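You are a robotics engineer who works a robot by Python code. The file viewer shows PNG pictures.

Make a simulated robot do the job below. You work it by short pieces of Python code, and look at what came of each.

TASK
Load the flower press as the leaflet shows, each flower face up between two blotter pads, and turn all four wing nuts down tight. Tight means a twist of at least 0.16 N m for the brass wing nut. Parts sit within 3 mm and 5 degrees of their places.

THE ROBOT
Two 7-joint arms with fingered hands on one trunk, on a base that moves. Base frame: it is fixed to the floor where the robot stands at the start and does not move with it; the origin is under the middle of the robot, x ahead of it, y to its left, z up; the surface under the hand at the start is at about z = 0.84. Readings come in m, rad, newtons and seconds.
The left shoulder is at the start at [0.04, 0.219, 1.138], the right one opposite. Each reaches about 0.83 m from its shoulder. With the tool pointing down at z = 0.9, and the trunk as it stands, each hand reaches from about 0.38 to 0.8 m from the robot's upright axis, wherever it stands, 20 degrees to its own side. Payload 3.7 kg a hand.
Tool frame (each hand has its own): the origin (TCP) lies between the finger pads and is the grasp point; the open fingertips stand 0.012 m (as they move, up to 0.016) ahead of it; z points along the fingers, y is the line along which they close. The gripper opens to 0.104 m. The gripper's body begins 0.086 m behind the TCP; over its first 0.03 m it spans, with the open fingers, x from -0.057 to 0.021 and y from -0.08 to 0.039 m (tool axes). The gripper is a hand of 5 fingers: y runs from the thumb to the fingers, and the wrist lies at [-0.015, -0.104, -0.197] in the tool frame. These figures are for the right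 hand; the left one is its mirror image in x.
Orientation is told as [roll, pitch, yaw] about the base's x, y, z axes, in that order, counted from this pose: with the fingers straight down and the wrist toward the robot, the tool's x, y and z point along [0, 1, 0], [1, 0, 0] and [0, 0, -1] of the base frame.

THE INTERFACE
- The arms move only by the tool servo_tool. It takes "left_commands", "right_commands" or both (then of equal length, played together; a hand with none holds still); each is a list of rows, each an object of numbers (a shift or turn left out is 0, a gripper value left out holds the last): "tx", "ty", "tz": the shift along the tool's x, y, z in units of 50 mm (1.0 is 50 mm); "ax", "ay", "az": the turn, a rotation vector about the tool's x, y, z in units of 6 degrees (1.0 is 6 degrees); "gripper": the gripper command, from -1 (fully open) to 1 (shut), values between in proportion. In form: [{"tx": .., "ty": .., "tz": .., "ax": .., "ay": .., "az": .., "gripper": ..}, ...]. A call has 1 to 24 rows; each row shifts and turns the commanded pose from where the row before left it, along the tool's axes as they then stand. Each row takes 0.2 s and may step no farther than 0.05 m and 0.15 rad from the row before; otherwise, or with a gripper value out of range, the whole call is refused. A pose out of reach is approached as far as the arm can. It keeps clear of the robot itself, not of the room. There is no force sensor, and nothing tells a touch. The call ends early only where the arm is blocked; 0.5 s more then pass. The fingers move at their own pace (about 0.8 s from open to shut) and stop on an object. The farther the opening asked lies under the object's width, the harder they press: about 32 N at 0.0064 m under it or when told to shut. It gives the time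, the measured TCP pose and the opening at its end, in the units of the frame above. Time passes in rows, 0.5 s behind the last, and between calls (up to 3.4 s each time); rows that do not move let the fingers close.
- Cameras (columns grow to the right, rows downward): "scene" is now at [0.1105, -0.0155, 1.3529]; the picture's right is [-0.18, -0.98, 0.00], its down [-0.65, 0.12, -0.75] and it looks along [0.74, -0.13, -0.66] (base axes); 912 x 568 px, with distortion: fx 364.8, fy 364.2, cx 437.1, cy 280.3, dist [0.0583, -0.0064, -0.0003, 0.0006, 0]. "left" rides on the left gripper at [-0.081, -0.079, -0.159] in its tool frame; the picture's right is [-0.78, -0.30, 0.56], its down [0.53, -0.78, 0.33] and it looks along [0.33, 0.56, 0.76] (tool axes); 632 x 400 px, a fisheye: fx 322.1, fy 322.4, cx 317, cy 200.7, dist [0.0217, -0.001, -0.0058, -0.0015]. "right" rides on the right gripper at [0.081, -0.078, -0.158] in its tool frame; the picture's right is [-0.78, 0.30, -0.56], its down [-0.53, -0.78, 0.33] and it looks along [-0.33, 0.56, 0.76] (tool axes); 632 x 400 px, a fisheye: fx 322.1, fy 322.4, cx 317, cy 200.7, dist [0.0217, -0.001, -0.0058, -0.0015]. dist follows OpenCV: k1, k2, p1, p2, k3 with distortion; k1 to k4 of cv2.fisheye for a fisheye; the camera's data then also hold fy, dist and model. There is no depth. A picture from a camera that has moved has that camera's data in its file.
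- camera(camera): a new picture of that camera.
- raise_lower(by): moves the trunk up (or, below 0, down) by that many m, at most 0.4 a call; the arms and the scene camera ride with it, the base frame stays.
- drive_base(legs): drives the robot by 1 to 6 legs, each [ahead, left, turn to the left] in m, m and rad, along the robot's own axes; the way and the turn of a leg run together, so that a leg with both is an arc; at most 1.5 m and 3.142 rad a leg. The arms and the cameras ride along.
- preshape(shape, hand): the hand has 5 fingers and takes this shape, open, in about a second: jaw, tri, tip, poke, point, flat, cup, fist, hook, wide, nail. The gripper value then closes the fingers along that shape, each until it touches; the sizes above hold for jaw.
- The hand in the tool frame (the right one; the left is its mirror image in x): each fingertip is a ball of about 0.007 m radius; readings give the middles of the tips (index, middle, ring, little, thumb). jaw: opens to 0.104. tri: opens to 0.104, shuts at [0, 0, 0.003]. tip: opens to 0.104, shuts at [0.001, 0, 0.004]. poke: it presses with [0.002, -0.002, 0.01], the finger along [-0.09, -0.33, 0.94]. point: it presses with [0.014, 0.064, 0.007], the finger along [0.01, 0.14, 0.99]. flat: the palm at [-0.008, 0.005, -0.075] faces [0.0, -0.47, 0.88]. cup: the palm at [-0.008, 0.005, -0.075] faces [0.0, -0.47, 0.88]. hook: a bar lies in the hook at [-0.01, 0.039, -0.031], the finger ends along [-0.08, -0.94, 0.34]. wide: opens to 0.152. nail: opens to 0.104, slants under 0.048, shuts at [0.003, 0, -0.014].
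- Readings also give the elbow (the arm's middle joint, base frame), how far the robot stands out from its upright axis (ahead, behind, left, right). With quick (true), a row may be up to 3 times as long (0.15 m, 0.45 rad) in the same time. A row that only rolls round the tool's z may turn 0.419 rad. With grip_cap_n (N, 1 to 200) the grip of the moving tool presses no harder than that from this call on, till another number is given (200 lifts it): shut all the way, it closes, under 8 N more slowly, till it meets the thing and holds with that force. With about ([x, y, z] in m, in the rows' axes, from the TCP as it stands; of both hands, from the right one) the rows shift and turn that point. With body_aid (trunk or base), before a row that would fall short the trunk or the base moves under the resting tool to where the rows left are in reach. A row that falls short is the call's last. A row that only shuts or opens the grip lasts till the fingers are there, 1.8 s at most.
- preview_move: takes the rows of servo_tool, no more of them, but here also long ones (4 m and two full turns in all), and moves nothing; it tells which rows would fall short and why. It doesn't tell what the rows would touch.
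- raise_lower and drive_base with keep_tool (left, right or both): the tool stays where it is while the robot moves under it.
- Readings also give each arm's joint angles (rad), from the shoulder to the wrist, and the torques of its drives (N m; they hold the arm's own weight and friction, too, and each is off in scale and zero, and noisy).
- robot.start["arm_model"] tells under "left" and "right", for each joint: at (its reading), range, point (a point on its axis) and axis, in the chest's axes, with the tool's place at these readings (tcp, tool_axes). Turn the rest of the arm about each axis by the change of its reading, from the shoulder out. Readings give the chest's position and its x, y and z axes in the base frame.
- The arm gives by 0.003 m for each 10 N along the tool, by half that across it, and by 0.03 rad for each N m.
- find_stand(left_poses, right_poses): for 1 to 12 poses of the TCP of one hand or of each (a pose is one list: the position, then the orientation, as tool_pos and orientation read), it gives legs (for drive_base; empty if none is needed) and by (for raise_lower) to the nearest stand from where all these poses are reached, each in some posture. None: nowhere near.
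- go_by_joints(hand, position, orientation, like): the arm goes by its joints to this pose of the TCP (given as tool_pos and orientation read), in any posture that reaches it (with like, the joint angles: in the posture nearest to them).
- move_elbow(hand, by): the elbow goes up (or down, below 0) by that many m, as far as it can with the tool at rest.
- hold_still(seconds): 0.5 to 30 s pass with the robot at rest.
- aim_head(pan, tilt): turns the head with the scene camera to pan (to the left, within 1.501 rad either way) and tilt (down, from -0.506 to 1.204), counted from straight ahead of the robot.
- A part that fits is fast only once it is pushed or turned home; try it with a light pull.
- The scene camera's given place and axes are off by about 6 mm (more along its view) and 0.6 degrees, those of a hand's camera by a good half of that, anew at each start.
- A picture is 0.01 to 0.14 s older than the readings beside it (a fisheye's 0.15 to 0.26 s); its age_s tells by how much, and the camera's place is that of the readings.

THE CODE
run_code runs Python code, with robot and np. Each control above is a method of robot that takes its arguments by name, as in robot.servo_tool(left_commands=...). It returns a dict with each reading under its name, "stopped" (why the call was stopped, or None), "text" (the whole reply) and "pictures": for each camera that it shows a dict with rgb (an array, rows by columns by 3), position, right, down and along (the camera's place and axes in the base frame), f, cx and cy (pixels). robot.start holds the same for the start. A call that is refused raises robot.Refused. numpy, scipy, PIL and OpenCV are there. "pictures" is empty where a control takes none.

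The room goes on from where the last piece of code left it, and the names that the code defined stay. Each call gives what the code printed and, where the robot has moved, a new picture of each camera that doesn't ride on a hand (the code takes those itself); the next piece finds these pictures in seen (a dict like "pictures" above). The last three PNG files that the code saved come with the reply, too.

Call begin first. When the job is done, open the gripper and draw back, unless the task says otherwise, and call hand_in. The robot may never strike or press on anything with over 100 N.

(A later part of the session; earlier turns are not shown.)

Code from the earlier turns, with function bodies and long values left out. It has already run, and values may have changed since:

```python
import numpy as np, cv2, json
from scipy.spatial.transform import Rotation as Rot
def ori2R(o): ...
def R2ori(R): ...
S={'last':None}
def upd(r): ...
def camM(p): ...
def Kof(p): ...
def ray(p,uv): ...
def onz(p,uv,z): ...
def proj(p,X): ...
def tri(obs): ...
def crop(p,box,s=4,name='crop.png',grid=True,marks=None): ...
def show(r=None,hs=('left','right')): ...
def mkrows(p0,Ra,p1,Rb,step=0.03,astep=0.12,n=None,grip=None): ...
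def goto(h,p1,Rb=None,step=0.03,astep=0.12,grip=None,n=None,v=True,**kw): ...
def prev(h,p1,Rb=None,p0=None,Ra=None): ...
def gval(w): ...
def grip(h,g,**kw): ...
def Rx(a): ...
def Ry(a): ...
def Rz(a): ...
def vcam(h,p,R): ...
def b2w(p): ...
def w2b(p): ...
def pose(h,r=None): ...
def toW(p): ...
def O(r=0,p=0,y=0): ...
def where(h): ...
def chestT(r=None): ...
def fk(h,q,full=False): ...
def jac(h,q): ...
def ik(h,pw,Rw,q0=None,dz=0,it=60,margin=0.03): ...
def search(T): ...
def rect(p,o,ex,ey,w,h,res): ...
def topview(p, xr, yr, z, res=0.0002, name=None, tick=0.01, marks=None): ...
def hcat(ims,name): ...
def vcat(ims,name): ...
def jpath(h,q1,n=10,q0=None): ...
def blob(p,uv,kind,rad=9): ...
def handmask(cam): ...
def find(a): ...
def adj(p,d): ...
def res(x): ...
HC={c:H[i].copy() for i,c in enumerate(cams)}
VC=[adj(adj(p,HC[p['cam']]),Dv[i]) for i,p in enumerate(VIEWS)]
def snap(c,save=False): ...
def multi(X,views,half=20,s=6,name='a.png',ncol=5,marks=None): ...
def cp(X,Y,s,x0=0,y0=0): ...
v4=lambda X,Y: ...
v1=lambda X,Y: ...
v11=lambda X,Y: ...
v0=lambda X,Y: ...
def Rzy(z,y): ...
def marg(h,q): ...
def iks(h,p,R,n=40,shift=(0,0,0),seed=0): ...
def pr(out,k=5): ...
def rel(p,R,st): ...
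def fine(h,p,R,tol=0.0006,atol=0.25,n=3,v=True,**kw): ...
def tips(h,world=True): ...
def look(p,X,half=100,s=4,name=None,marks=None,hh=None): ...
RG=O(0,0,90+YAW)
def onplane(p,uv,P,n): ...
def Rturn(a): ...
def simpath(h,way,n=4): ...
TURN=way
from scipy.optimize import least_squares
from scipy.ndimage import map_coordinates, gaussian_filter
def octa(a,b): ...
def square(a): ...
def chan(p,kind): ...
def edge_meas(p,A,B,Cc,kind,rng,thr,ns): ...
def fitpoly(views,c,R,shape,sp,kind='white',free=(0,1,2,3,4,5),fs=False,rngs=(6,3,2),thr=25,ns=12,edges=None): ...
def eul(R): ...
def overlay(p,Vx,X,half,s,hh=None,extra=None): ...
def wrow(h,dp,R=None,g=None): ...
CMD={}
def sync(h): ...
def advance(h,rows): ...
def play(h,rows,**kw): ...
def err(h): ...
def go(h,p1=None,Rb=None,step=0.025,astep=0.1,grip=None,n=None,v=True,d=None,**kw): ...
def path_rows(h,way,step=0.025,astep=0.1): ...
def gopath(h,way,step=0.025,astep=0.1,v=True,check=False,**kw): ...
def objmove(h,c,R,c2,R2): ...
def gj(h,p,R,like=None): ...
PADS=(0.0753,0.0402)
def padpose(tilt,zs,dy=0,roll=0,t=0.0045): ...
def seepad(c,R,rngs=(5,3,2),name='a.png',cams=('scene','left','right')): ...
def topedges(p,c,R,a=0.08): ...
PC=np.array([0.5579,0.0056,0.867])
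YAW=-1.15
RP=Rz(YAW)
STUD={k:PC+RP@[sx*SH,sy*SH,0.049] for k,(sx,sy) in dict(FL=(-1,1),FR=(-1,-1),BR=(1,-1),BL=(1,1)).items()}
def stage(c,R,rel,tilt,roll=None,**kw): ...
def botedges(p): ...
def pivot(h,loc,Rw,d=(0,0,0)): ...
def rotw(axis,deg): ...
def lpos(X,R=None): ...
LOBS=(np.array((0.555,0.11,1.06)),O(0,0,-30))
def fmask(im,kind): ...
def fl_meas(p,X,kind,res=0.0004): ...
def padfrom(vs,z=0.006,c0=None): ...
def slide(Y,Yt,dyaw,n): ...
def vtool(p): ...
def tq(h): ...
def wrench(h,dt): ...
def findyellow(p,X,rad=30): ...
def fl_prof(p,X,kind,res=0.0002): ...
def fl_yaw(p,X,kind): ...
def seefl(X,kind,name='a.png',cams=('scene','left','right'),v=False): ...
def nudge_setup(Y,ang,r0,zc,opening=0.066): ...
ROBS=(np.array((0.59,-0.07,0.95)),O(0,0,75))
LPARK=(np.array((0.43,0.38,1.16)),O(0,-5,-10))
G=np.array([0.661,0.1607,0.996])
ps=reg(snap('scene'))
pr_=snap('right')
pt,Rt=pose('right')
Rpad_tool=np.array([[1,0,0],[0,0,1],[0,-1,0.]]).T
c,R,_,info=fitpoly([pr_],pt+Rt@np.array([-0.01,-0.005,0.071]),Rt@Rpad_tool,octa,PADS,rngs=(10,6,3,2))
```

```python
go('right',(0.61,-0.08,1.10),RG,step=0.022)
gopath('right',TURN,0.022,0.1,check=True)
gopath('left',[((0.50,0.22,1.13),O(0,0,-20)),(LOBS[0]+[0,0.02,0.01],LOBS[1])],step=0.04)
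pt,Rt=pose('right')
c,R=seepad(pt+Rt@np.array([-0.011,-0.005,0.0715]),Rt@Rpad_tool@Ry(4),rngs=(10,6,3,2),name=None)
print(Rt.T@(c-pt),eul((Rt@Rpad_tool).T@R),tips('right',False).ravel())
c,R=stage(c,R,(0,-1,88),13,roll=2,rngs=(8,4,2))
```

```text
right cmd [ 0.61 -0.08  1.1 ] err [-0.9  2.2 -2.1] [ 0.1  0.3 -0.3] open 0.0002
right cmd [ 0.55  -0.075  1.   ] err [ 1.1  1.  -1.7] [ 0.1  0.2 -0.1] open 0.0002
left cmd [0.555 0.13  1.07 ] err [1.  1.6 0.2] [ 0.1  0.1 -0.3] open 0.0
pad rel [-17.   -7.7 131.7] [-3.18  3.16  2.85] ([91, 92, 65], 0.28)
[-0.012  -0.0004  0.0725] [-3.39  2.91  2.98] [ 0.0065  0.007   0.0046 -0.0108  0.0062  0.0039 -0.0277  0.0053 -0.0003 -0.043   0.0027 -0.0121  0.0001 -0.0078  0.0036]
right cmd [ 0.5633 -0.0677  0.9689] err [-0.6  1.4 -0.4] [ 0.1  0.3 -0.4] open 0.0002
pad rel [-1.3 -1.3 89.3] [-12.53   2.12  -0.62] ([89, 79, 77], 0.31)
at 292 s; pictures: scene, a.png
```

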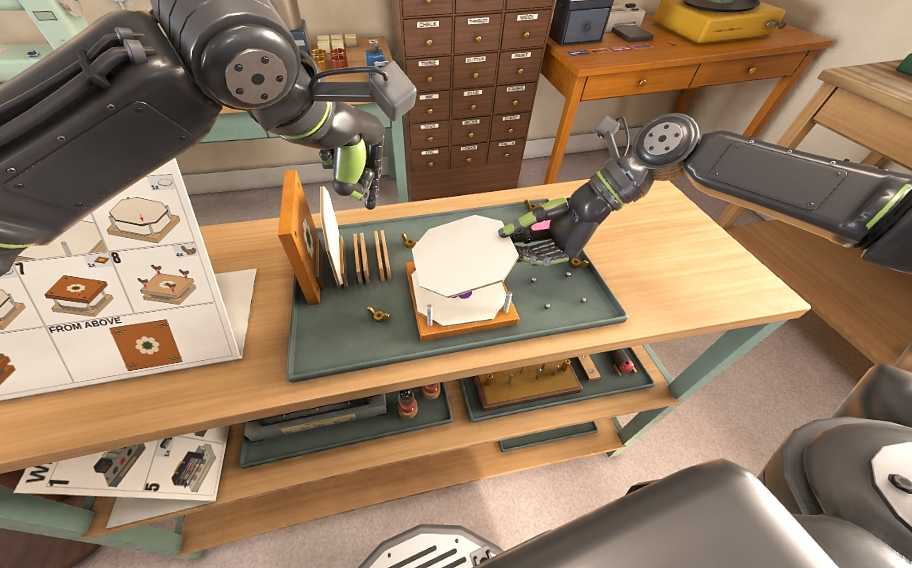

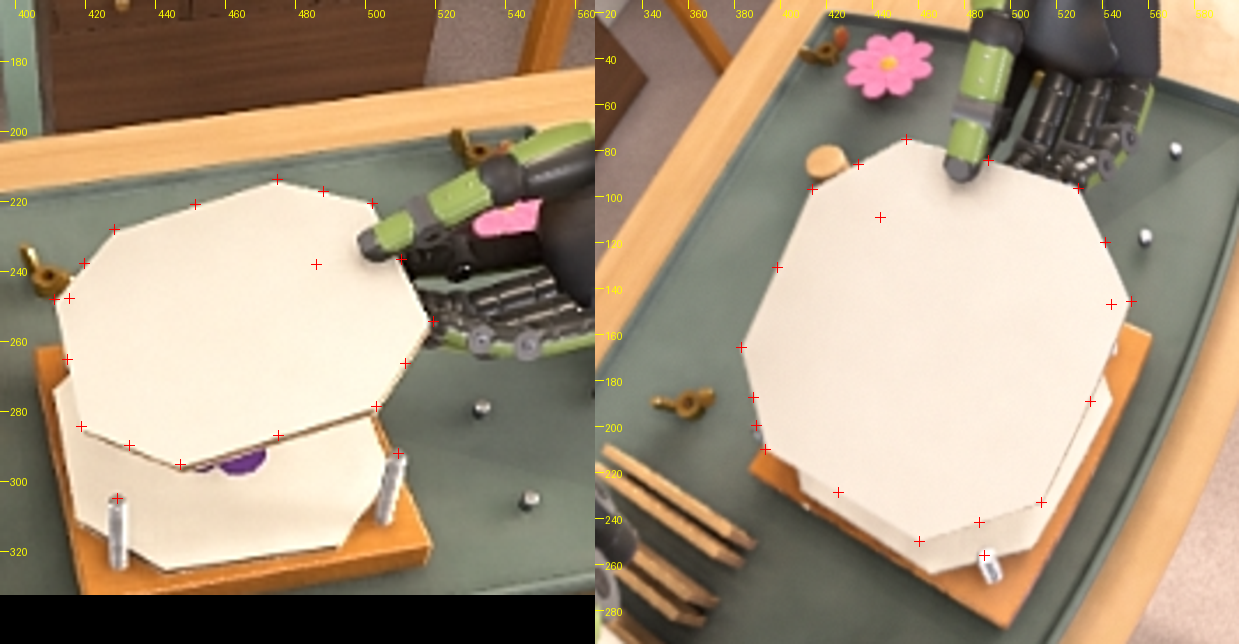

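```python
def flat(c,R,t=0.006):
    r=RP.T@(c-PC)*1000;th=-np.radians(eul(RP.T@R)[0])
    return round(r[1]-75*(1-np.cos(th))-t*1000*np.sin(th),1), round(r[2]-75*np.sin(th)-t*1000*np.cos(th),1)
c,R=stage(c,R,(0,0,62),13,roll=1,name=None,rngs=(3,2))
c,R=stage(c,R,(0,0.8,42),12.5,roll=1,name=None,rngs=(3,2));print(flat(c,R))
c,R=stage(c,R,(0,1.3,31),12,roll=1,rngs=(3,2));print(flat(c,R),tips('right').ravel())
pt,Rt=pose('right');print(Rt.T@(c-pt),Rt[:,2],Rt[:,0])
```

```text
right cmd [ 0.5649 -0.0663  0.9424] err [ 0.4  3.3 -0.3] [ 0.1  0.4 -0.3] open 0.0002
pad rel [ 0.7  0.7 61.2] [-13.53   0.94  -0.26] ([43, 86, 79], 0.19)
right cmd [ 0.5642 -0.0664  0.9219] err [-1.4  1.4 -1.3] [-0.   0.2 -0.5] open 0.0002
pad rel [-1.6  0.7 41.8] [-12.43   0.88  -0.12] ([92, 91, 79], 0.14)
(np.float64(-2.3), np.float64(19.8))
right cmd [ 0.5657 -0.066   0.9105] err [-0.6  2.2  0.5] [ 0.1  0.1 -0.2] open 0.0002
pad rel [ 0.2  1.2 31.9] [-11.89   0.74  -0.15] ([91, 90, 78], 0.14)
(np.float64(-1.6), np.float64(10.5)) [ 0.5718 -0.0595  0.9049  0.5544 -0.0606  0.9033  0.5377 -0.0631  0.9046  0.5215 -0.0733  0.9083  0.5653 -0.0591  0.9182]
[-0.0123  0.001   0.0709] [ 0.0727  0.986  -0.1499] [ 0.9968 -0.0668  0.0439]
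at 296 s; pictures: scene, a.png
```

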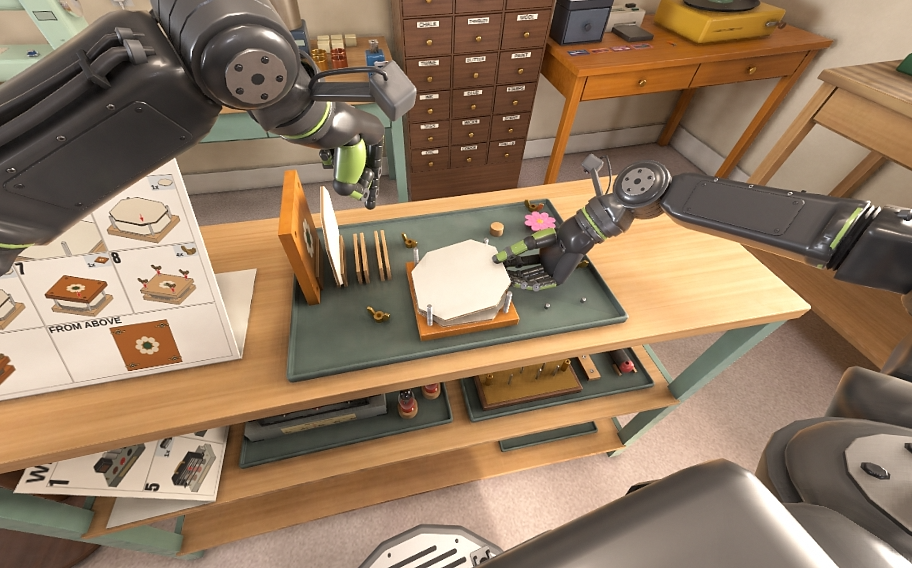

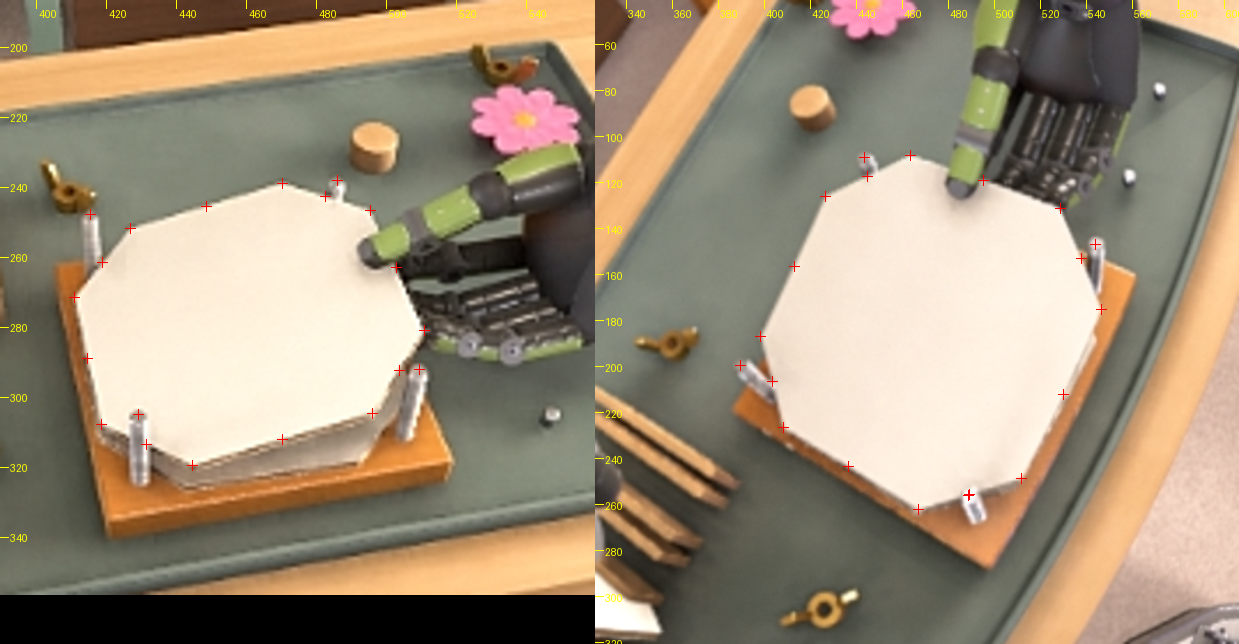

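```python
go('right',d=(0,0,-0.0045),n=3)
grip('right',gval(0.009))
c,R=seepad(c-[0,0,0.006],RP@Rx(-10.5),name=None,rngs=(4,2));print(flat(c,R),tips('right').ravel())
p1,R1=pivot('right',(-0.003,0.011,0.004),rotw(RP[:,0],-16)@rotw(RP[:,1],2),(0,-0.003,-0.007))
go('right',p1,R1,n=6)
c,R=seepad(c-[0,0,0.0035],RP@Rx(-8),rngs=(4,2));print(flat(c,R),tips('right').ravel())
```

```text
right cmd [ 0.5657 -0.066   0.906 ] err [-1.1  1.4 -0.4] [ 0.1  0.1 -0.4] open 0.0002
right open 0.0103
pad rel [ 0.5 -0.8 25.4] [-10.68   0.15   0.9 ] ([90, 91, 67], 0.12)
(np.float64(-3.2), np.float64(5.6)) [ 0.5708 -0.063   0.8939  0.5543 -0.0624  0.893   0.5367 -0.0643  0.8918  0.5213 -0.0766  0.8923  0.5636 -0.0596  0.9173]
right cmd [ 0.5662 -0.0658  0.8992] err [-0.7  3.3  0. ] [-0.   0.1  0. ] open 0.0102
pad rel [ 0.9  0.4 21.2] [-7.8   0.23  0.92] ([90, 90, 75], 0.18)
(np.float64(-1.1), np.float64(5.0)) [ 0.5715 -0.064   0.8874  0.555  -0.0636  0.887   0.5373 -0.0657  0.8871  0.5221 -0.0773  0.8917  0.5652 -0.0542  0.9093]
at 301 s; pictures: scene, a.png
```

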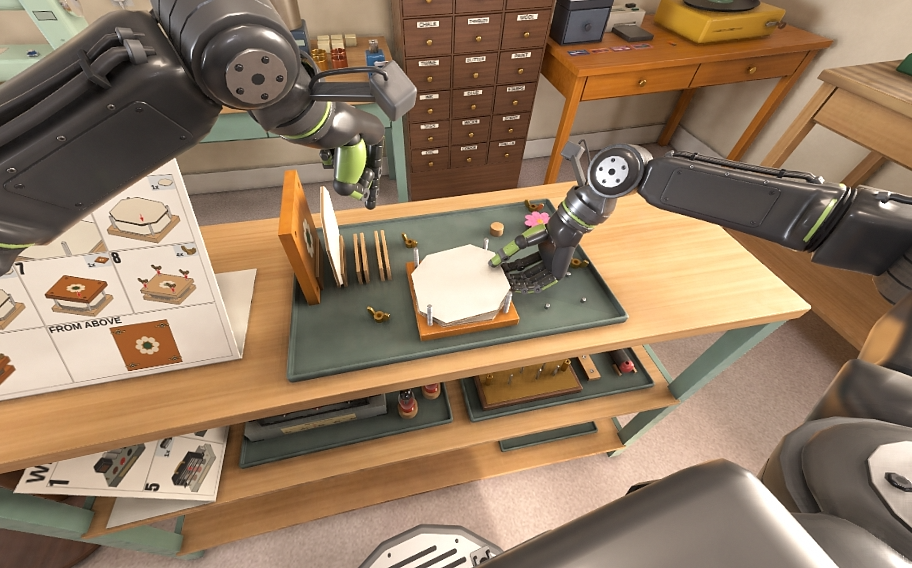

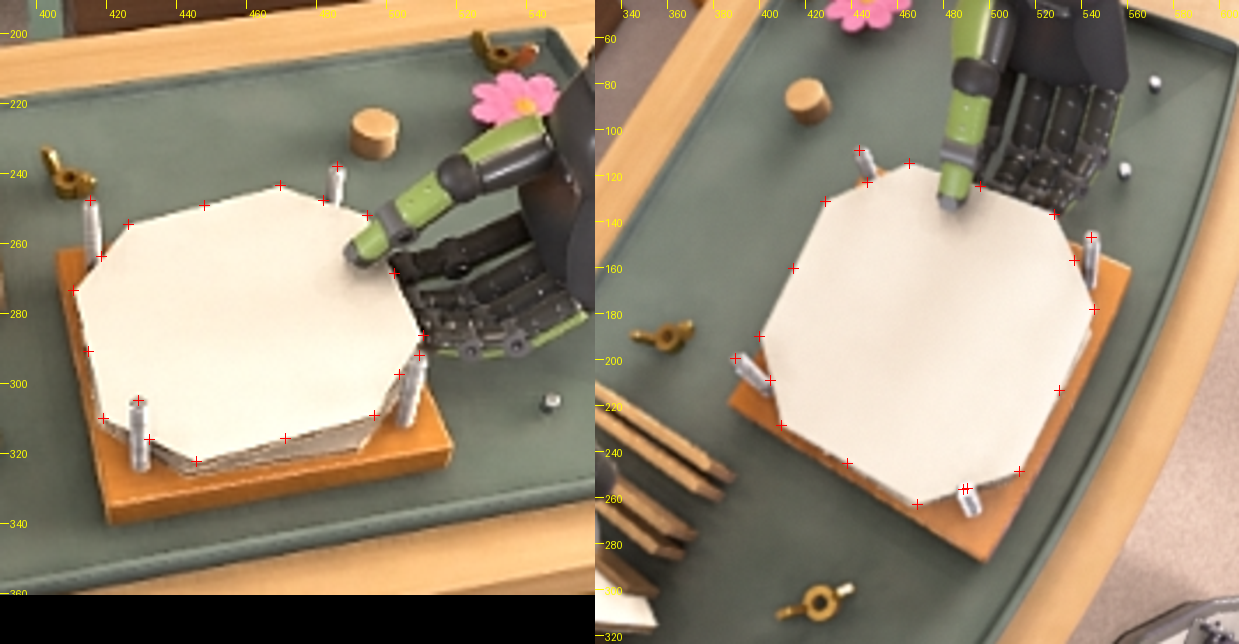

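```python
for i,(dy,dz) in enumerate([(2.5,0.5),(2.5,1),(2.5,1),(2.5,1.5),(2.5,1.5),(2.5,1),(3,0),(3,0)]):
    go('right',d=RP@np.array([0,-dy,-dz])/1000,n=1,v=False)
    c,R=seepad(c,R,name='a.png',rngs=(8,4,2));print('   ',flat(c,R),tips('right')[:3,1:].ravel())
    if abs(eul(RP.T@R)[0])<2: break
```

```text
pad rel [ 0.7 -1.2 21. ] [-7.53  0.11  1.08] ([90, 89, 74], 0.18)
    (np.float64(-2.6), np.float64(5.2)) [-0.0659  0.8868 -0.0654  0.8865 -0.0675  0.8866]
pad rel [ 0.4 -3.5 20.6] [-7.33  0.14  1.16] ([90, 90, 76], 0.16)
    (np.float64(-4.8), np.float64(5.1)) [-0.0698  0.8853 -0.0693  0.885  -0.0714  0.8851]
pad rel [ 0.1 -3.6 19.9] [-6.88 -0.07  1.06] ([89, 91, 76], 0.15)
    (np.float64(-4.9), np.float64(4.9)) [-0.0715  0.8845 -0.071   0.8842 -0.0731  0.8843]
pad rel [-0.1 -3.8 19.1] [-5.88  0.04  1.  ] ([89, 92, 76], 0.13)
    (np.float64(-4.8), np.float64(5.5)) [-0.0757  0.8827 -0.0752  0.8824 -0.0773  0.8825]
pad rel [ 0.  -3.7 17.4] [-4.93  0.02  1.16] ([91, 91, 76], 0.13)
    (np.float64(-4.5), np.float64(5.0)) [-0.0776  0.8817 -0.0772  0.8813 -0.0792  0.8815]
pad rel [-0.1 -2.5 14.3] [-2.46 -0.01  1.11] ([94, 93, 78], 0.19)
    (np.float64(-2.8), np.float64(5.1)) [-0.0794  0.8812 -0.079   0.8808 -0.0811  0.881 ]
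pad rel [-0.  -2.8 12.9] [ 0.04 -0.03  1.03] ([93, 94, 79], 0.2)
    (np.float64(-2.8), np.float64(7.0)) [-0.0837  0.8807 -0.0832  0.8803 -0.0852  0.8805]
at 309 s; pictures: scene, a.png
```

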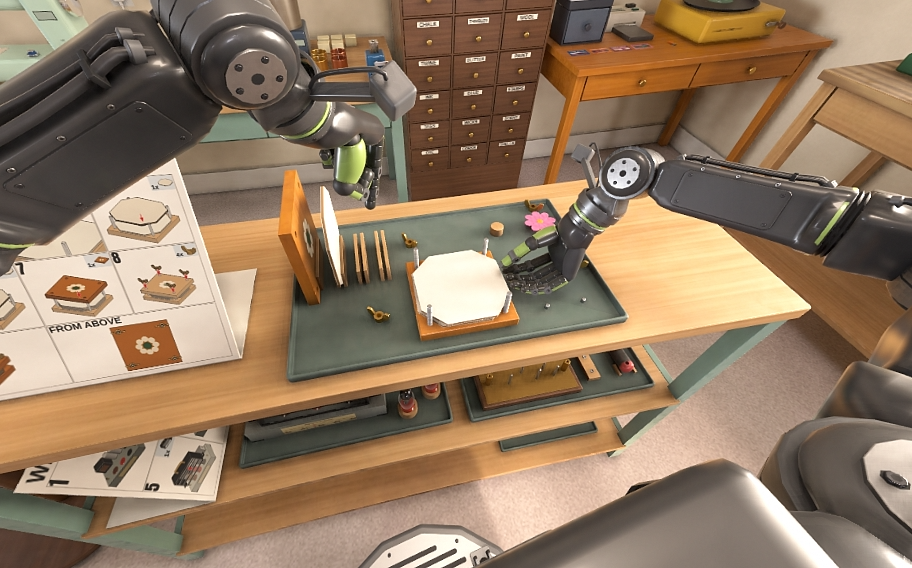

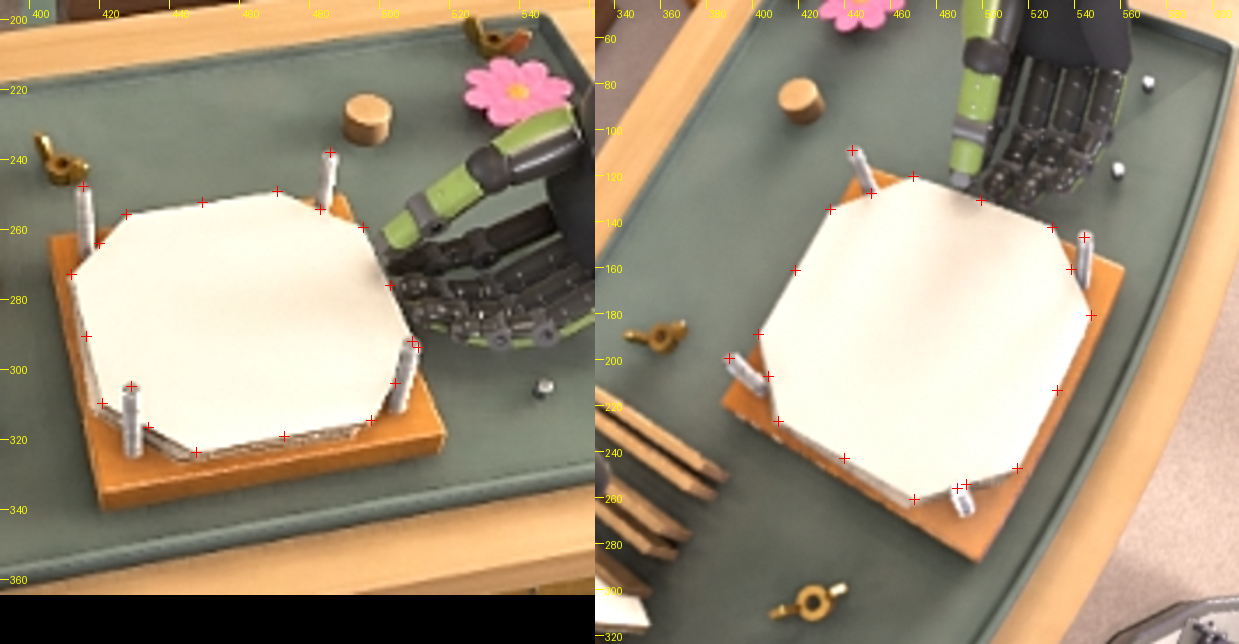

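```python
go('right',d=(0,0,-0.002),n=1,v=False)
for i in range(9):
    go('right',d=RP@np.array([0,0.001 if i<3 else 0.0007,0]),n=1,v=False)
    c,R=seepad(c,R,name='a.png',rngs=(3,2));print('   ',tips('right')[:3,1:].ravel())
    if (RP.T@(c-PC))[1]>-0.0013: break
```

```text
pad rel [-0.  -2.8 12.8] [ 0.07 -0.09  1.06] ([93, 93, 80], 0.2)
    [-0.0815  0.8769 -0.0811  0.8766 -0.0831  0.8767]
pad rel [-0.1 -2.8 12.9] [ 0.03 -0.02  1.07] ([93, 94, 79], 0.19)
    [-0.082   0.8774 -0.0815  0.877  -0.0835  0.8772]
pad rel [-0.  -1.9 13. ] [0.1  0.01 0.95] ([95, 92, 78], 0.2)
    [-0.0799  0.8782 -0.0795  0.8779 -0.0815  0.878 ]
pad rel [-0.1 -1.2 13. ] [ 0.05 -0.01  0.45] ([95, 92, 77], 0.18)
    [-0.0788  0.8788 -0.0784  0.8785 -0.0805  0.8786]
at 313 s; pictures: scene, a.png
```

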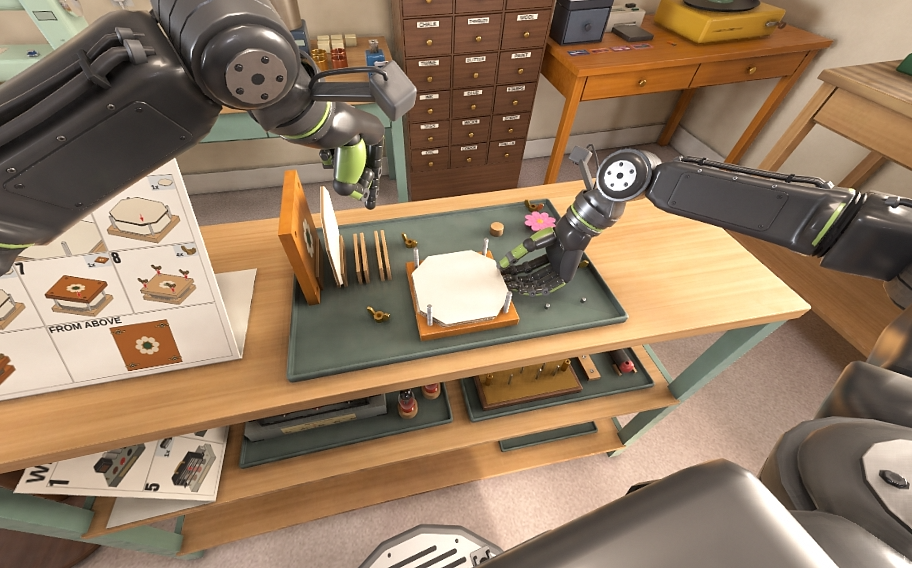

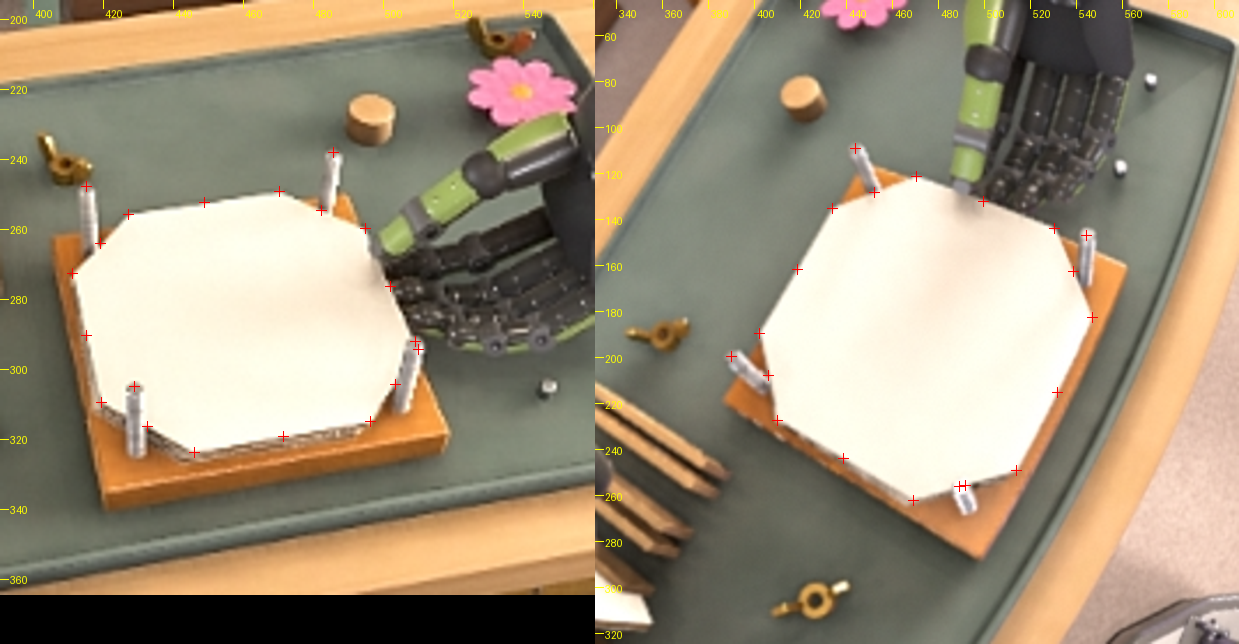

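```python
go('right',d=(0,-0.02,0.008),step=0.01);go('right',d=(0.0,-0.02,0.10))
RF=O(0,0,66.3)@Rx(-1.3)
gopath('right',[((0.60,-0.14,1.03),CMD['right'][1]),((0.67,-0.18,1.0),RF)],check=True)
upd(robot.preshape(shape='tri',hand='right'))
FP=np.array([0.6939,-0.2002,0.867])
go('right',FP+[0,0,0.06],RF,grip=gval(0.064),grip_cap_n=3,step=0.015)
robot.hold_still(seconds=0.5)
pr_=reg(snap('right'),True);print(tips('right',False)[[0,1,4]].ravel(),vtool(pr_)[0])
hcat([topview(p,(0.64,0.79),(-0.27,-0.14),0.862,0.0003) for p in (VC[2],VC[8],pr_)],'a.png')
```

```text
right cmd [ 0.5659 -0.1001  0.8987] err [-1.3  1.4 -0.8] [0.3 0.3 0. ] open 0.0102
right cmd [ 0.5659 -0.1201  0.9987] err [-0.2  1.1 -0.1] [ 0.1  0.3 -0.2] open 0.0102
right cmd [ 0.67 -0.18  1.  ] err [-0.4  1.9 -2. ] [ 0.4  0.3 -0.1] open 0.0102
right cmd [ 0.6939 -0.2002  0.927 ] err [-0.8 -1.1 -0.7] [ 0.3  0.4 -0.3] open 0.0638
reg right [ 1.   0.4 -0.8 -0.3 -1.2 -3.3] 33 4 0.52
[ 0.0089  0.0389  0.004  -0.0095  0.0389  0.0038 -0.0006 -0.0397  0.0029] [ 0.6934 -0.2022  0.9272]
at 326 s; pictures: scene, a.png
```

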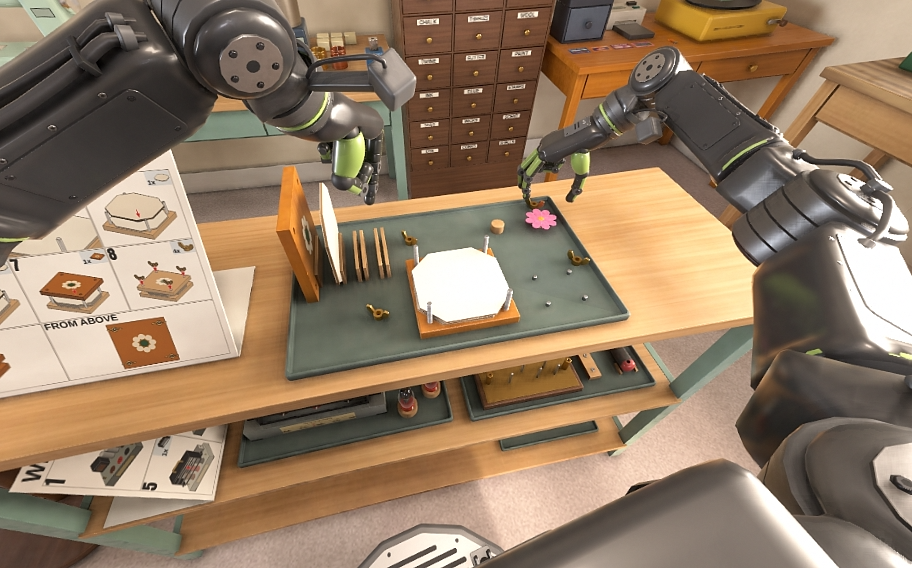

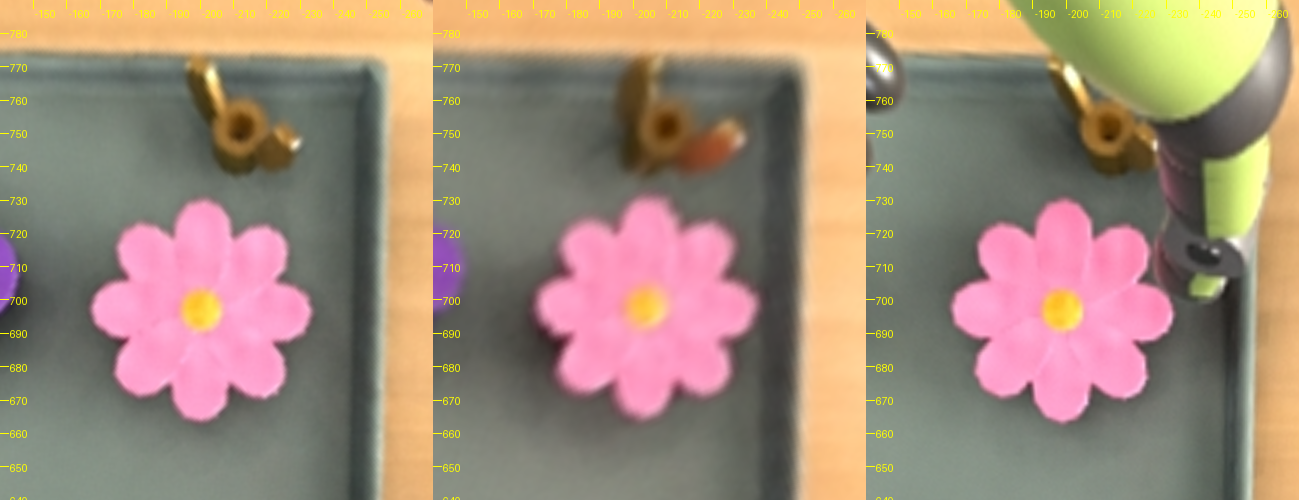

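```python
G=FP+[0,0,0.0025]+RF[:,1]*0.002
go('right',G+[0,0.001,0.02],step=0.012)
robot.hold_still(seconds=0.5);pr_=reg(snap('right'),True);pv,Rv=vtool(pr_)
b=blob(pr_,proj(pr_,FLW['pink']),'yellow',22);Yv=onz(pr_,b,0.8682);print(Yv,pv,pose('right')[0])
d=Yv+RF[:,1]*0.002-pv;d[2]=G[2]-(pv[2]+pose('right')[0][2])/2
go('right',d=d,n=5);print(tips('right')[[0,1,4]])
robot.hold_still(seconds=0.5);p1_=snap('right')
grip('right',gval(0.050));play('right',[{}]);print(tips('right',False)[[0,1,4]].ravel(),S['last']['right_opening'])
robot.hold_still(seconds=0.5);pr_=snap('right');ps=snap('scene')
hcat([look(p1_,FP,65,3.2),look(pr_,FP,65,3.2),look(ps,FP,30,7)],'a.png')
```

```text
right cmd [ 0.6947 -0.1974  0.8895] err [ 0.   1.4 -1.7] [ 0.3  0.4 -0.3] open 0.0638
reg right [ 0.6 -0.  -0.7  0.1 -1.6 -1.5] 27 4 0.37
[ 0.6938 -0.2001  0.8682] [ 0.6946 -0.1962  0.8886] [ 0.6947 -0.196   0.8878]
right cmd [ 0.6946 -0.1994  0.8709] err [-1.9  3.3 -1.6] [ 0.3  0.4 -0.3] open 0.0638
[[ 0.7005 -0.1569  0.8664]
 [ 0.7173 -0.1644  0.8664]
 [ 0.6772 -0.2326  0.8654]]
right open 0.0569
[ 0.0092  0.0356  0.0036 -0.0085  0.0356  0.0033  0.0006 -0.037   0.0029] 0.0569
at 332 s; pictures: scene, a.png
```

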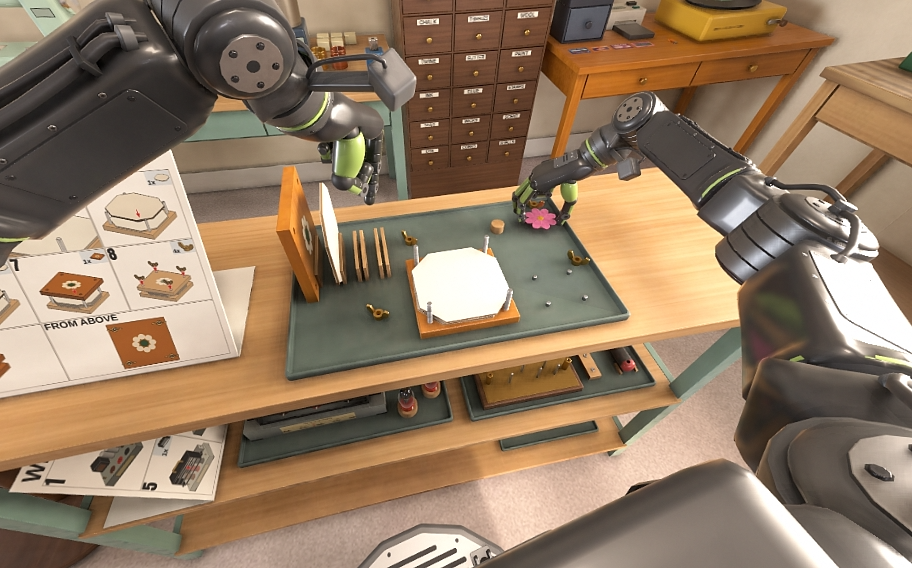

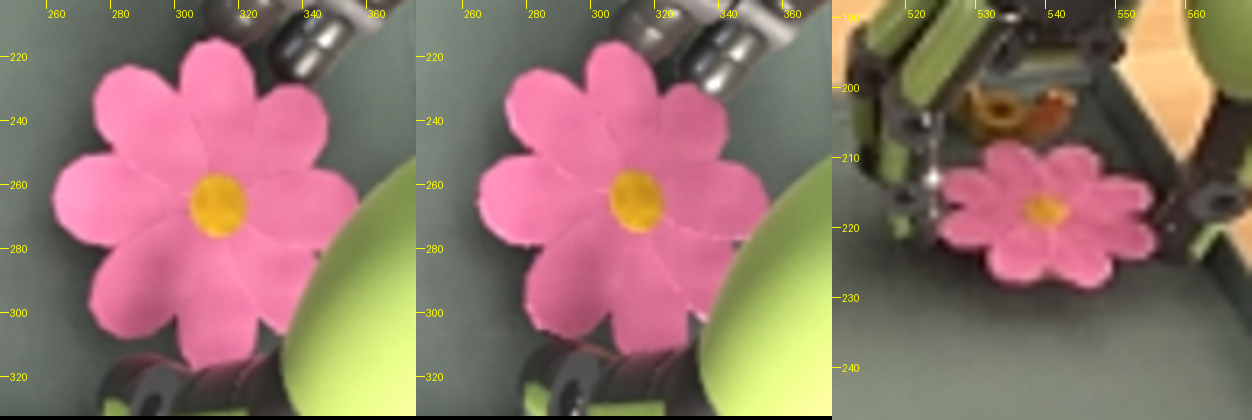

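```python
# outline model of the pink flower (flower frame = nominal turn)
def outline(p,X,kind,res=0.0002):
    w=0.08;im=rect(p,(X[0]+w/2,X[1]+w/2,X[2]),(0,-1,0),(-1,0,0),w,w,res).astype(float)
    s=fmask(im,kind);rs=np.arange(0.012,0.039,0.0001);out=[]
    for t in np.radians(np.arange(0,360,2.5)+YAW):
        v=map_coordinates(s,[(w/2-rs*np.cos(t))/res-.5,(w/2-rs*np.sin(t))/res-.5],order=1)
        out.append(rs[np.argmax(v<0.5*np.median(v[:20]))])
    return np.array(out)
ro=outline(VC[2],np.r_[fl_meas(VC[2],np.r_[FP[:2],0.8675],'pink')[0],0.8675],'pink').reshape(8,18).mean(0);print(ro)
ro=np.tile((ro+np.roll(ro[::-1],1))/2,8);th=np.radians(np.arange(0,360,2.5))
POUT=np.c_[ro*np.cos(th),ro*np.sin(th),0*th]
def fitflower(views,c,R,rngs=(6,3,2)):
    for rng in rngs:
        M=[]
        for p in views:
            s=fmask(p['rgb'],'pink');X=c+POUT@R.T;u=proj(p,X);t=np.roll(u,-1,0)-np.roll(u,1,0);n=np.c_[t[:,1],-t[:,0]];n/=np.linalg.norm(n,axis=1)[:,None]
            if np.mean(((u-u.mean(0))*n).sum(1))<0: n=-n
            ts=np.arange(-rng,rng+.01,0.25);m=[]
            for i in range(len(u)):
                if ro[i]<0.027: continue
                v=map_coordinates(s,[u[i,1]+ts*n[i,1],u[i,0]+ts*n[i,0]],order=1)
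                if v[:4].max()<30 or v[-1]>15: continue
                j=np.argmax(v<0.5*v[:6].max())
                if j>0: m.append((i,u[i]+n[i]*(ts[j]-0.125),n[i]))
            M.append(m)
        def res(x):
            X=c+x[:3]+POUT@(Rot.from_rotvec(x[3:]).as_matrix()@R).T
            return np.concatenate([((proj(p,X[[e[0] for e in m]]).reshape(-1,2)-np.array([e[1] for e in m]))*np.array([e[2] for e in m])).sum(1) for p,m in zip(views,M) if m])
        sol=least_squares(res,np.zeros(6),loss='cauchy',f_scale=0.5,x_scale=[1e-3]*3+[0.02]*3)
        c=c+sol.x[:3];R=Rot.from_rotvec(sol.x[3:]).as_matrix()@R
    return c,R,([len(m) for m in M],np.median(np.abs(sol.fun)).round(2))
cf,Rf,info=fitflower([p1_],FP,RP);print(cf,eul(RP.T@Rf),info)
cf,Rf,info=fitflower([pr_],FP,RP);print(cf,eul(RP.T@Rf),info)
FLW.pop('pink')
cf,Rf,info=fitflower([reg(pr_),reg(ps)],cf,Rf);print(cf,eul(RP.T@Rf),info)
pv,Rv=vtool(reg(pr_));print('tips in flower frame',((pv+tips('right',False)[[0,1,4]]@Rv.T-cf)@Rf*1000).round(1))
```

```text
[0.0322 0.0321 0.0317 0.0313 0.0306 0.0295 0.0283 0.0268 0.0249 0.0243 0.0248 0.0265 0.0282 0.0294 0.0305 0.0313 0.0317 0.032 ]
[ 0.6947 -0.1987  0.8673] [ 8.73 -6.99  0.82] ([82], np.float64(0.09))
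[ 0.6958 -0.1977  0.8664] [-0.38 -2.22  4.51] ([80], np.float64(0.21))
[ 0.6952 -0.199   0.8668] [-0.52 -1.31  4.55] ([80, 104], np.float64(0.22))
tips in flower frame [[  5.9  37.9  -0.3]
 [ 21.6  29.7  -0.6]
 [-19.9 -30.5  -1.5]]
at 332 s; pictures: none, as the robot has not moved
```

```python
def seepink(cf,Rf,cams=('right','scene','left'),name='a.png',rngs=(6,3,2)):
    robot.hold_still(seconds=0.5)
    vs=[reg(snap(k)) for k in cams];S['vs']=vs
    cf,Rf,info=fitflower(vs,cf,Rf,rngs);pv,Rv=vtool(vs[0])
    print('pink',cf,'rel',(RP.T@(cf-PC)*1000).round(1),eul(RP.T@Rf),info,'open',S['last']['right_opening'],'tips dz',((pv+tips('right',False)[[0,1,4]]@Rv.T-cf)@Rf*1000).round(1)[:,2])
    if name: hcat([look(p,cf,{'scene':35,'left':50,'right':70}[p['cam']],{'scene':6,'left':4.2,'right':3}[p['cam']],marks=cf+POUT[::18]@Rf.T) for p in vs],name)
    return cf,Rf
go('right',d=(0,0,0.012),step=0.004)
cf,Rf=seepink(cf+[0,0,0.012],Rf,('right','scene'),None)
go('right',d=(0,0,0.012),step=0.004)
cf,Rf=seepink(cf+[0,0,0.012],Rf,('right','scene'))
```

```text
right cmd [ 0.6946 -0.1994  0.8829] err [ 0.9 -0.3 -2.2] [ 0.3  0.4 -0.3] open 0.0569
pink [ 0.6964 -0.2003  0.879 ] rel [ 142.6 -203.1   12. ] [-0.44 -0.3   4.56] ([80, 104], np.float64(0.34)) open 0.0569 tips dz [-1.  -1.  -2.5]
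right cmd [ 0.6946 -0.1994  0.8949] err [-0.6  1.6 -3.4] [ 0.2  0.4 -0.3] open 0.0569
pink [ 0.6964 -0.1987  0.8898] rel [ 142.5 -201.5   22.8] [-0.48  0.06  3.76] ([82, 104], np.float64(0.28)) open 0.0569 tips dz [-1.2 -1.1 -2.8]
at 335 s; pictures: scene, a.png
```

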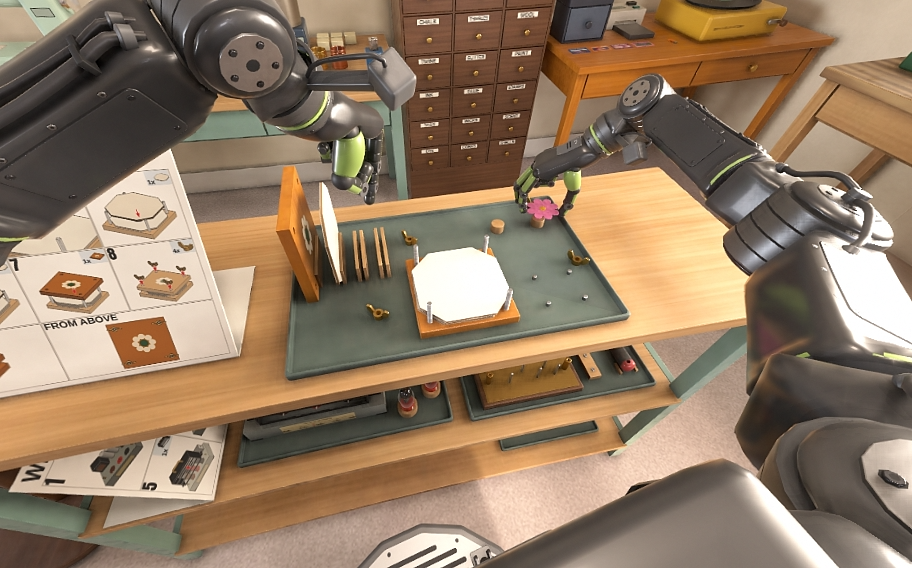

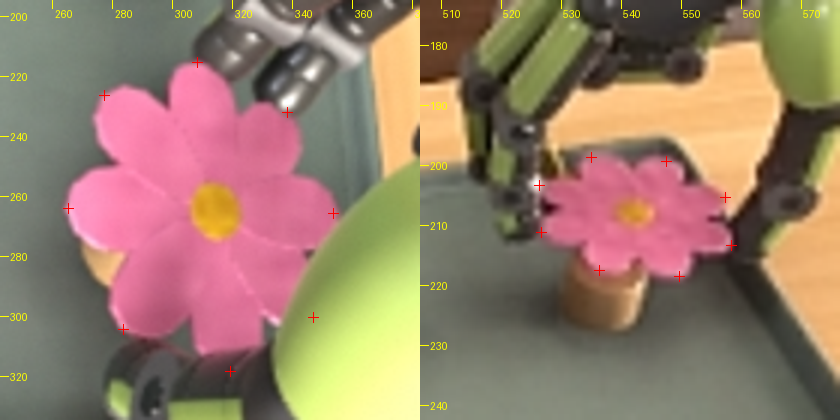

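```python
def flmove(cf,Rf,c2,step=0.012,**kw):
    dy=eul(RP.T@Rf)[2];R2=Rz(-dy)@Rf
    p1,R1=objmove('right',cf,Rf,np.array(c2),R2);go('right',p1,R1,step=step,astep=0.03)
    return seepink(np.array(c2),R2,**kw)
cf,Rf=flmove(cf,Rf,(0.69,-0.19,0.94),cams=('right','scene'),name=None)
cf,Rf=flmove(cf,Rf,np.r_[PC[:2],0.94],step=0.014,name=None)
cf,Rf=flmove(cf,Rf,np.r_[PC[:2],0.90],step=0.008)
```

```text
right cmd [ 0.6882 -0.1906  0.9451] err [-0.8  1.6 -2.6] [ 0.3  0.1 -0.1] open 0.0573
pink [ 0.6909 -0.1894  0.9391] rel [ 136.9 -192.3   72.1] [-0.11  1.14  1.33] ([76, 96], np.float64(0.38)) open 0.0573 tips dz [-0.   0.8 -1.2]
right cmd [0.5552 0.0045 0.946 ] err [0.6 1.2 0.3] [ 0.3  0.5 -0.3] open 0.0573
pink [0.5567 0.0046 0.9451] rel [-1.2 -1.  78.1] [ 0.45  2.53 -0.83] ([59, 96, 88], np.float64(0.4)) open 0.0573 tips dz [-3.1 -2.  -4.2]
right cmd [0.5564 0.0054 0.9009] err [ 2.7  3.5 -0.7] [ 0.2  0.2 -0.6] open 0.0573
pink [0.5605 0.0082 0.8964] rel [ 2.6  2.6 29.4] [0.15 3.62 1.54] ([46, 104, 68], np.float64(0.43)) open 0.0573 tips dz [-0.6  1.1 -1.3]
at 344 s; pictures: scene, a.png
```

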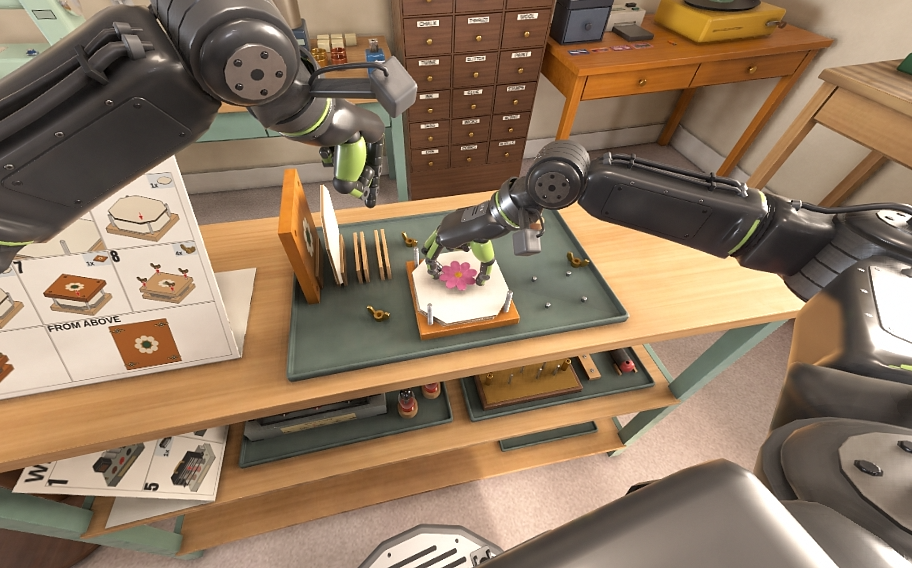

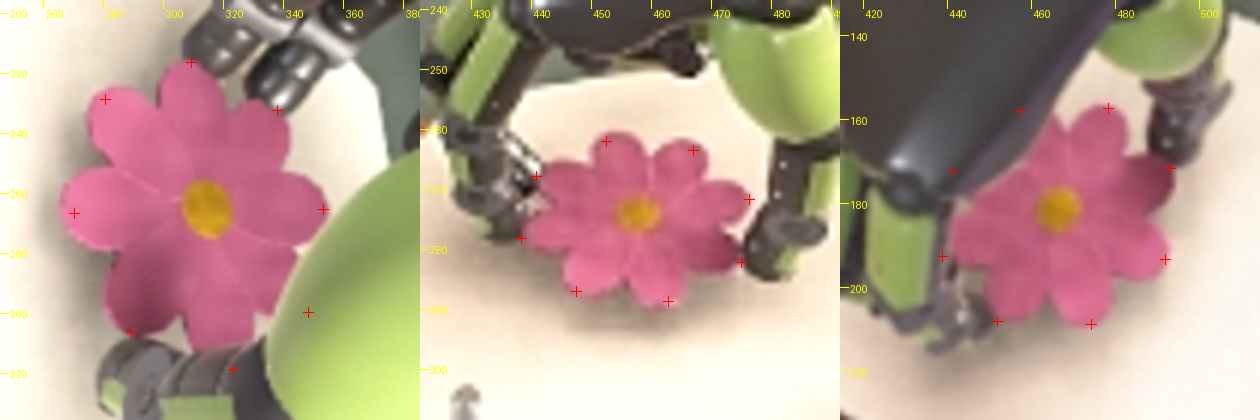

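```python
vs=S['vs']
for p in vs:
    raw=adj(p['raw'],HC[p['cam']]);b=blob(p,proj(p,cf),'yellow',{'scene':9,'left':15,'right':24}[p['cam']])
    reg(raw,True)
    print(p['cam'],b,'reg',(RP.T@(onz(p,b,0.898)-PC)*1000).round(1),'raw',(RP.T@(onz(raw,b,0.898)-PC)*1000).round(1))
ims=[]
for p in vs:
    pts=list(STUD.values())+list(PC+square(0.08)@RP.T)+list(PC+[0,0,ZB-PC[2]]+square(0.08)@RP.T)
    ims.append(look(p,PC,{'scene':70,'left':140,'right':220}[p['cam']],{'scene':4.2,'left':2.2,'right':2}[p['cam']],marks=pts))
hcat(ims[1:],'a.png');ims[0].save('b.png')
```

```text
reg right [-1.9  0.3 -0.9 -2.  -3.   1.1] 19 0 0.32
right [314.6758 265.2271] reg [ 0.6  2.9 31. ] raw [ 3.7  3.8 31. ]
reg scene [-0.1  0.2 -0.6 -0.8 -0.6 -0.9] 38 4 0.23
scene [457.9203 274.235 ] reg [ 2.6  2.1 31. ] raw [ 3.4  1.4 31. ]
reg left [ 0.6 -0.2 -0.3 -0.5  1.7 -1.3] 36 4 0.18
left [466.6512 181.3968] reg [ 1.7  1.8 31. ] raw [ 2.8  2.6 31. ]
at 344 s; pictures: a.png, b.png
```

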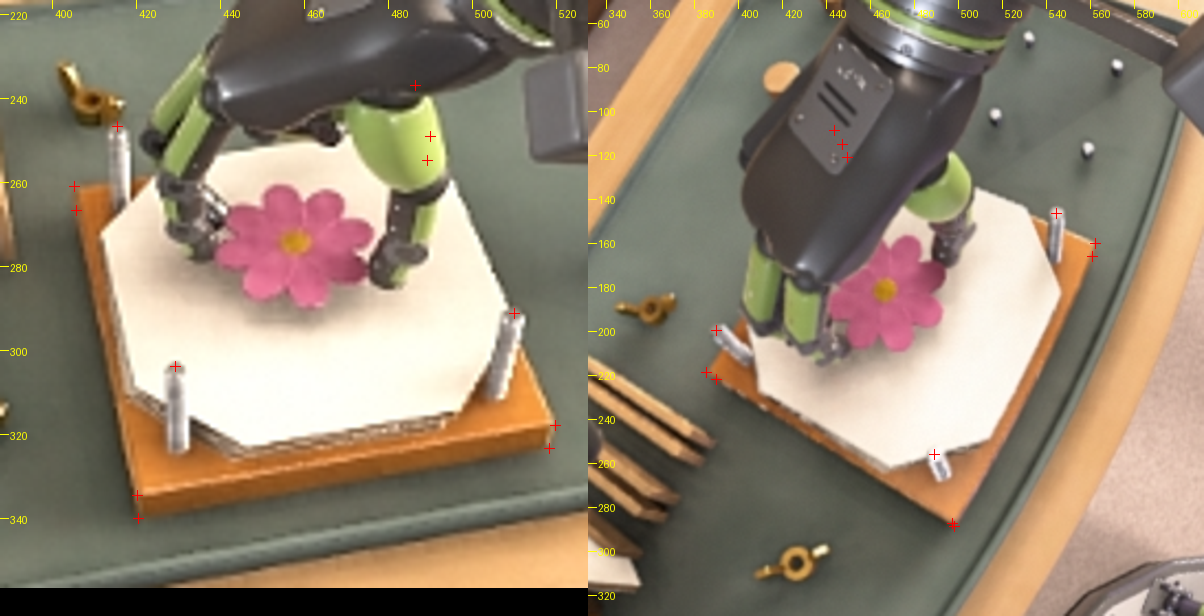

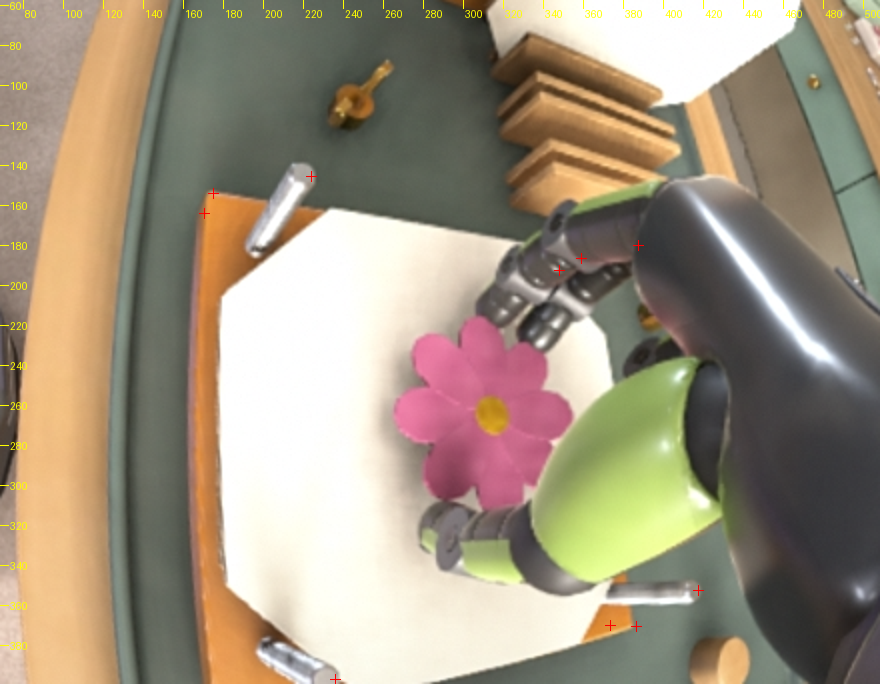

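```python
src=open('lib.py').read()
import re
i=src.rindex('def reg(p');j=src.index('def seepad',i)
newreg=src[i:j].replace("if i not in te: cc[2]=ZB","if i not in te:\n                if p['cam']!='scene': continue\n                cc[2]=ZB")
open('lib.py','a').write('\n'+newreg);exec(newreg)
go('right',d=RP@np.array([-0.002,-0.0022,-0.005]),n=3)
Y=seefl(np.r_[PC[:2],0.8935],'pink',cams=('scene','left','right'),name=None,v=True);print(tips('right')[[0,1,4]].ravel())
```

```text
right cmd [0.5543 0.0032 0.8959] err [ 0.   2.2 -0.7] [ 0.2  0.2 -0.6] open 0.0573
reg scene [-0.2  0.2 -0.5 -0.9 -0.6 -0.9] 37 4 0.24
reg left [ 0.2 -0.1 -0.1  0.4  1.5 -0.1] 4 4 0.17
reg right [-0.  -0.5  0.2  1.7 -0.2  0.1] 4 0 0.13
pink rel [-1.2 -1.  27.3] [array([-0.1, -0. ]), array([0.1, 0.1]), array([0.2, 0.2])] yaw [None, (-0.1, 63), (-0.1, 91)]
[ 0.563   0.0401  0.8916  0.579   0.0335  0.8923  0.5371 -0.0258  0.8922]
at 345 s; pictures: scene
```

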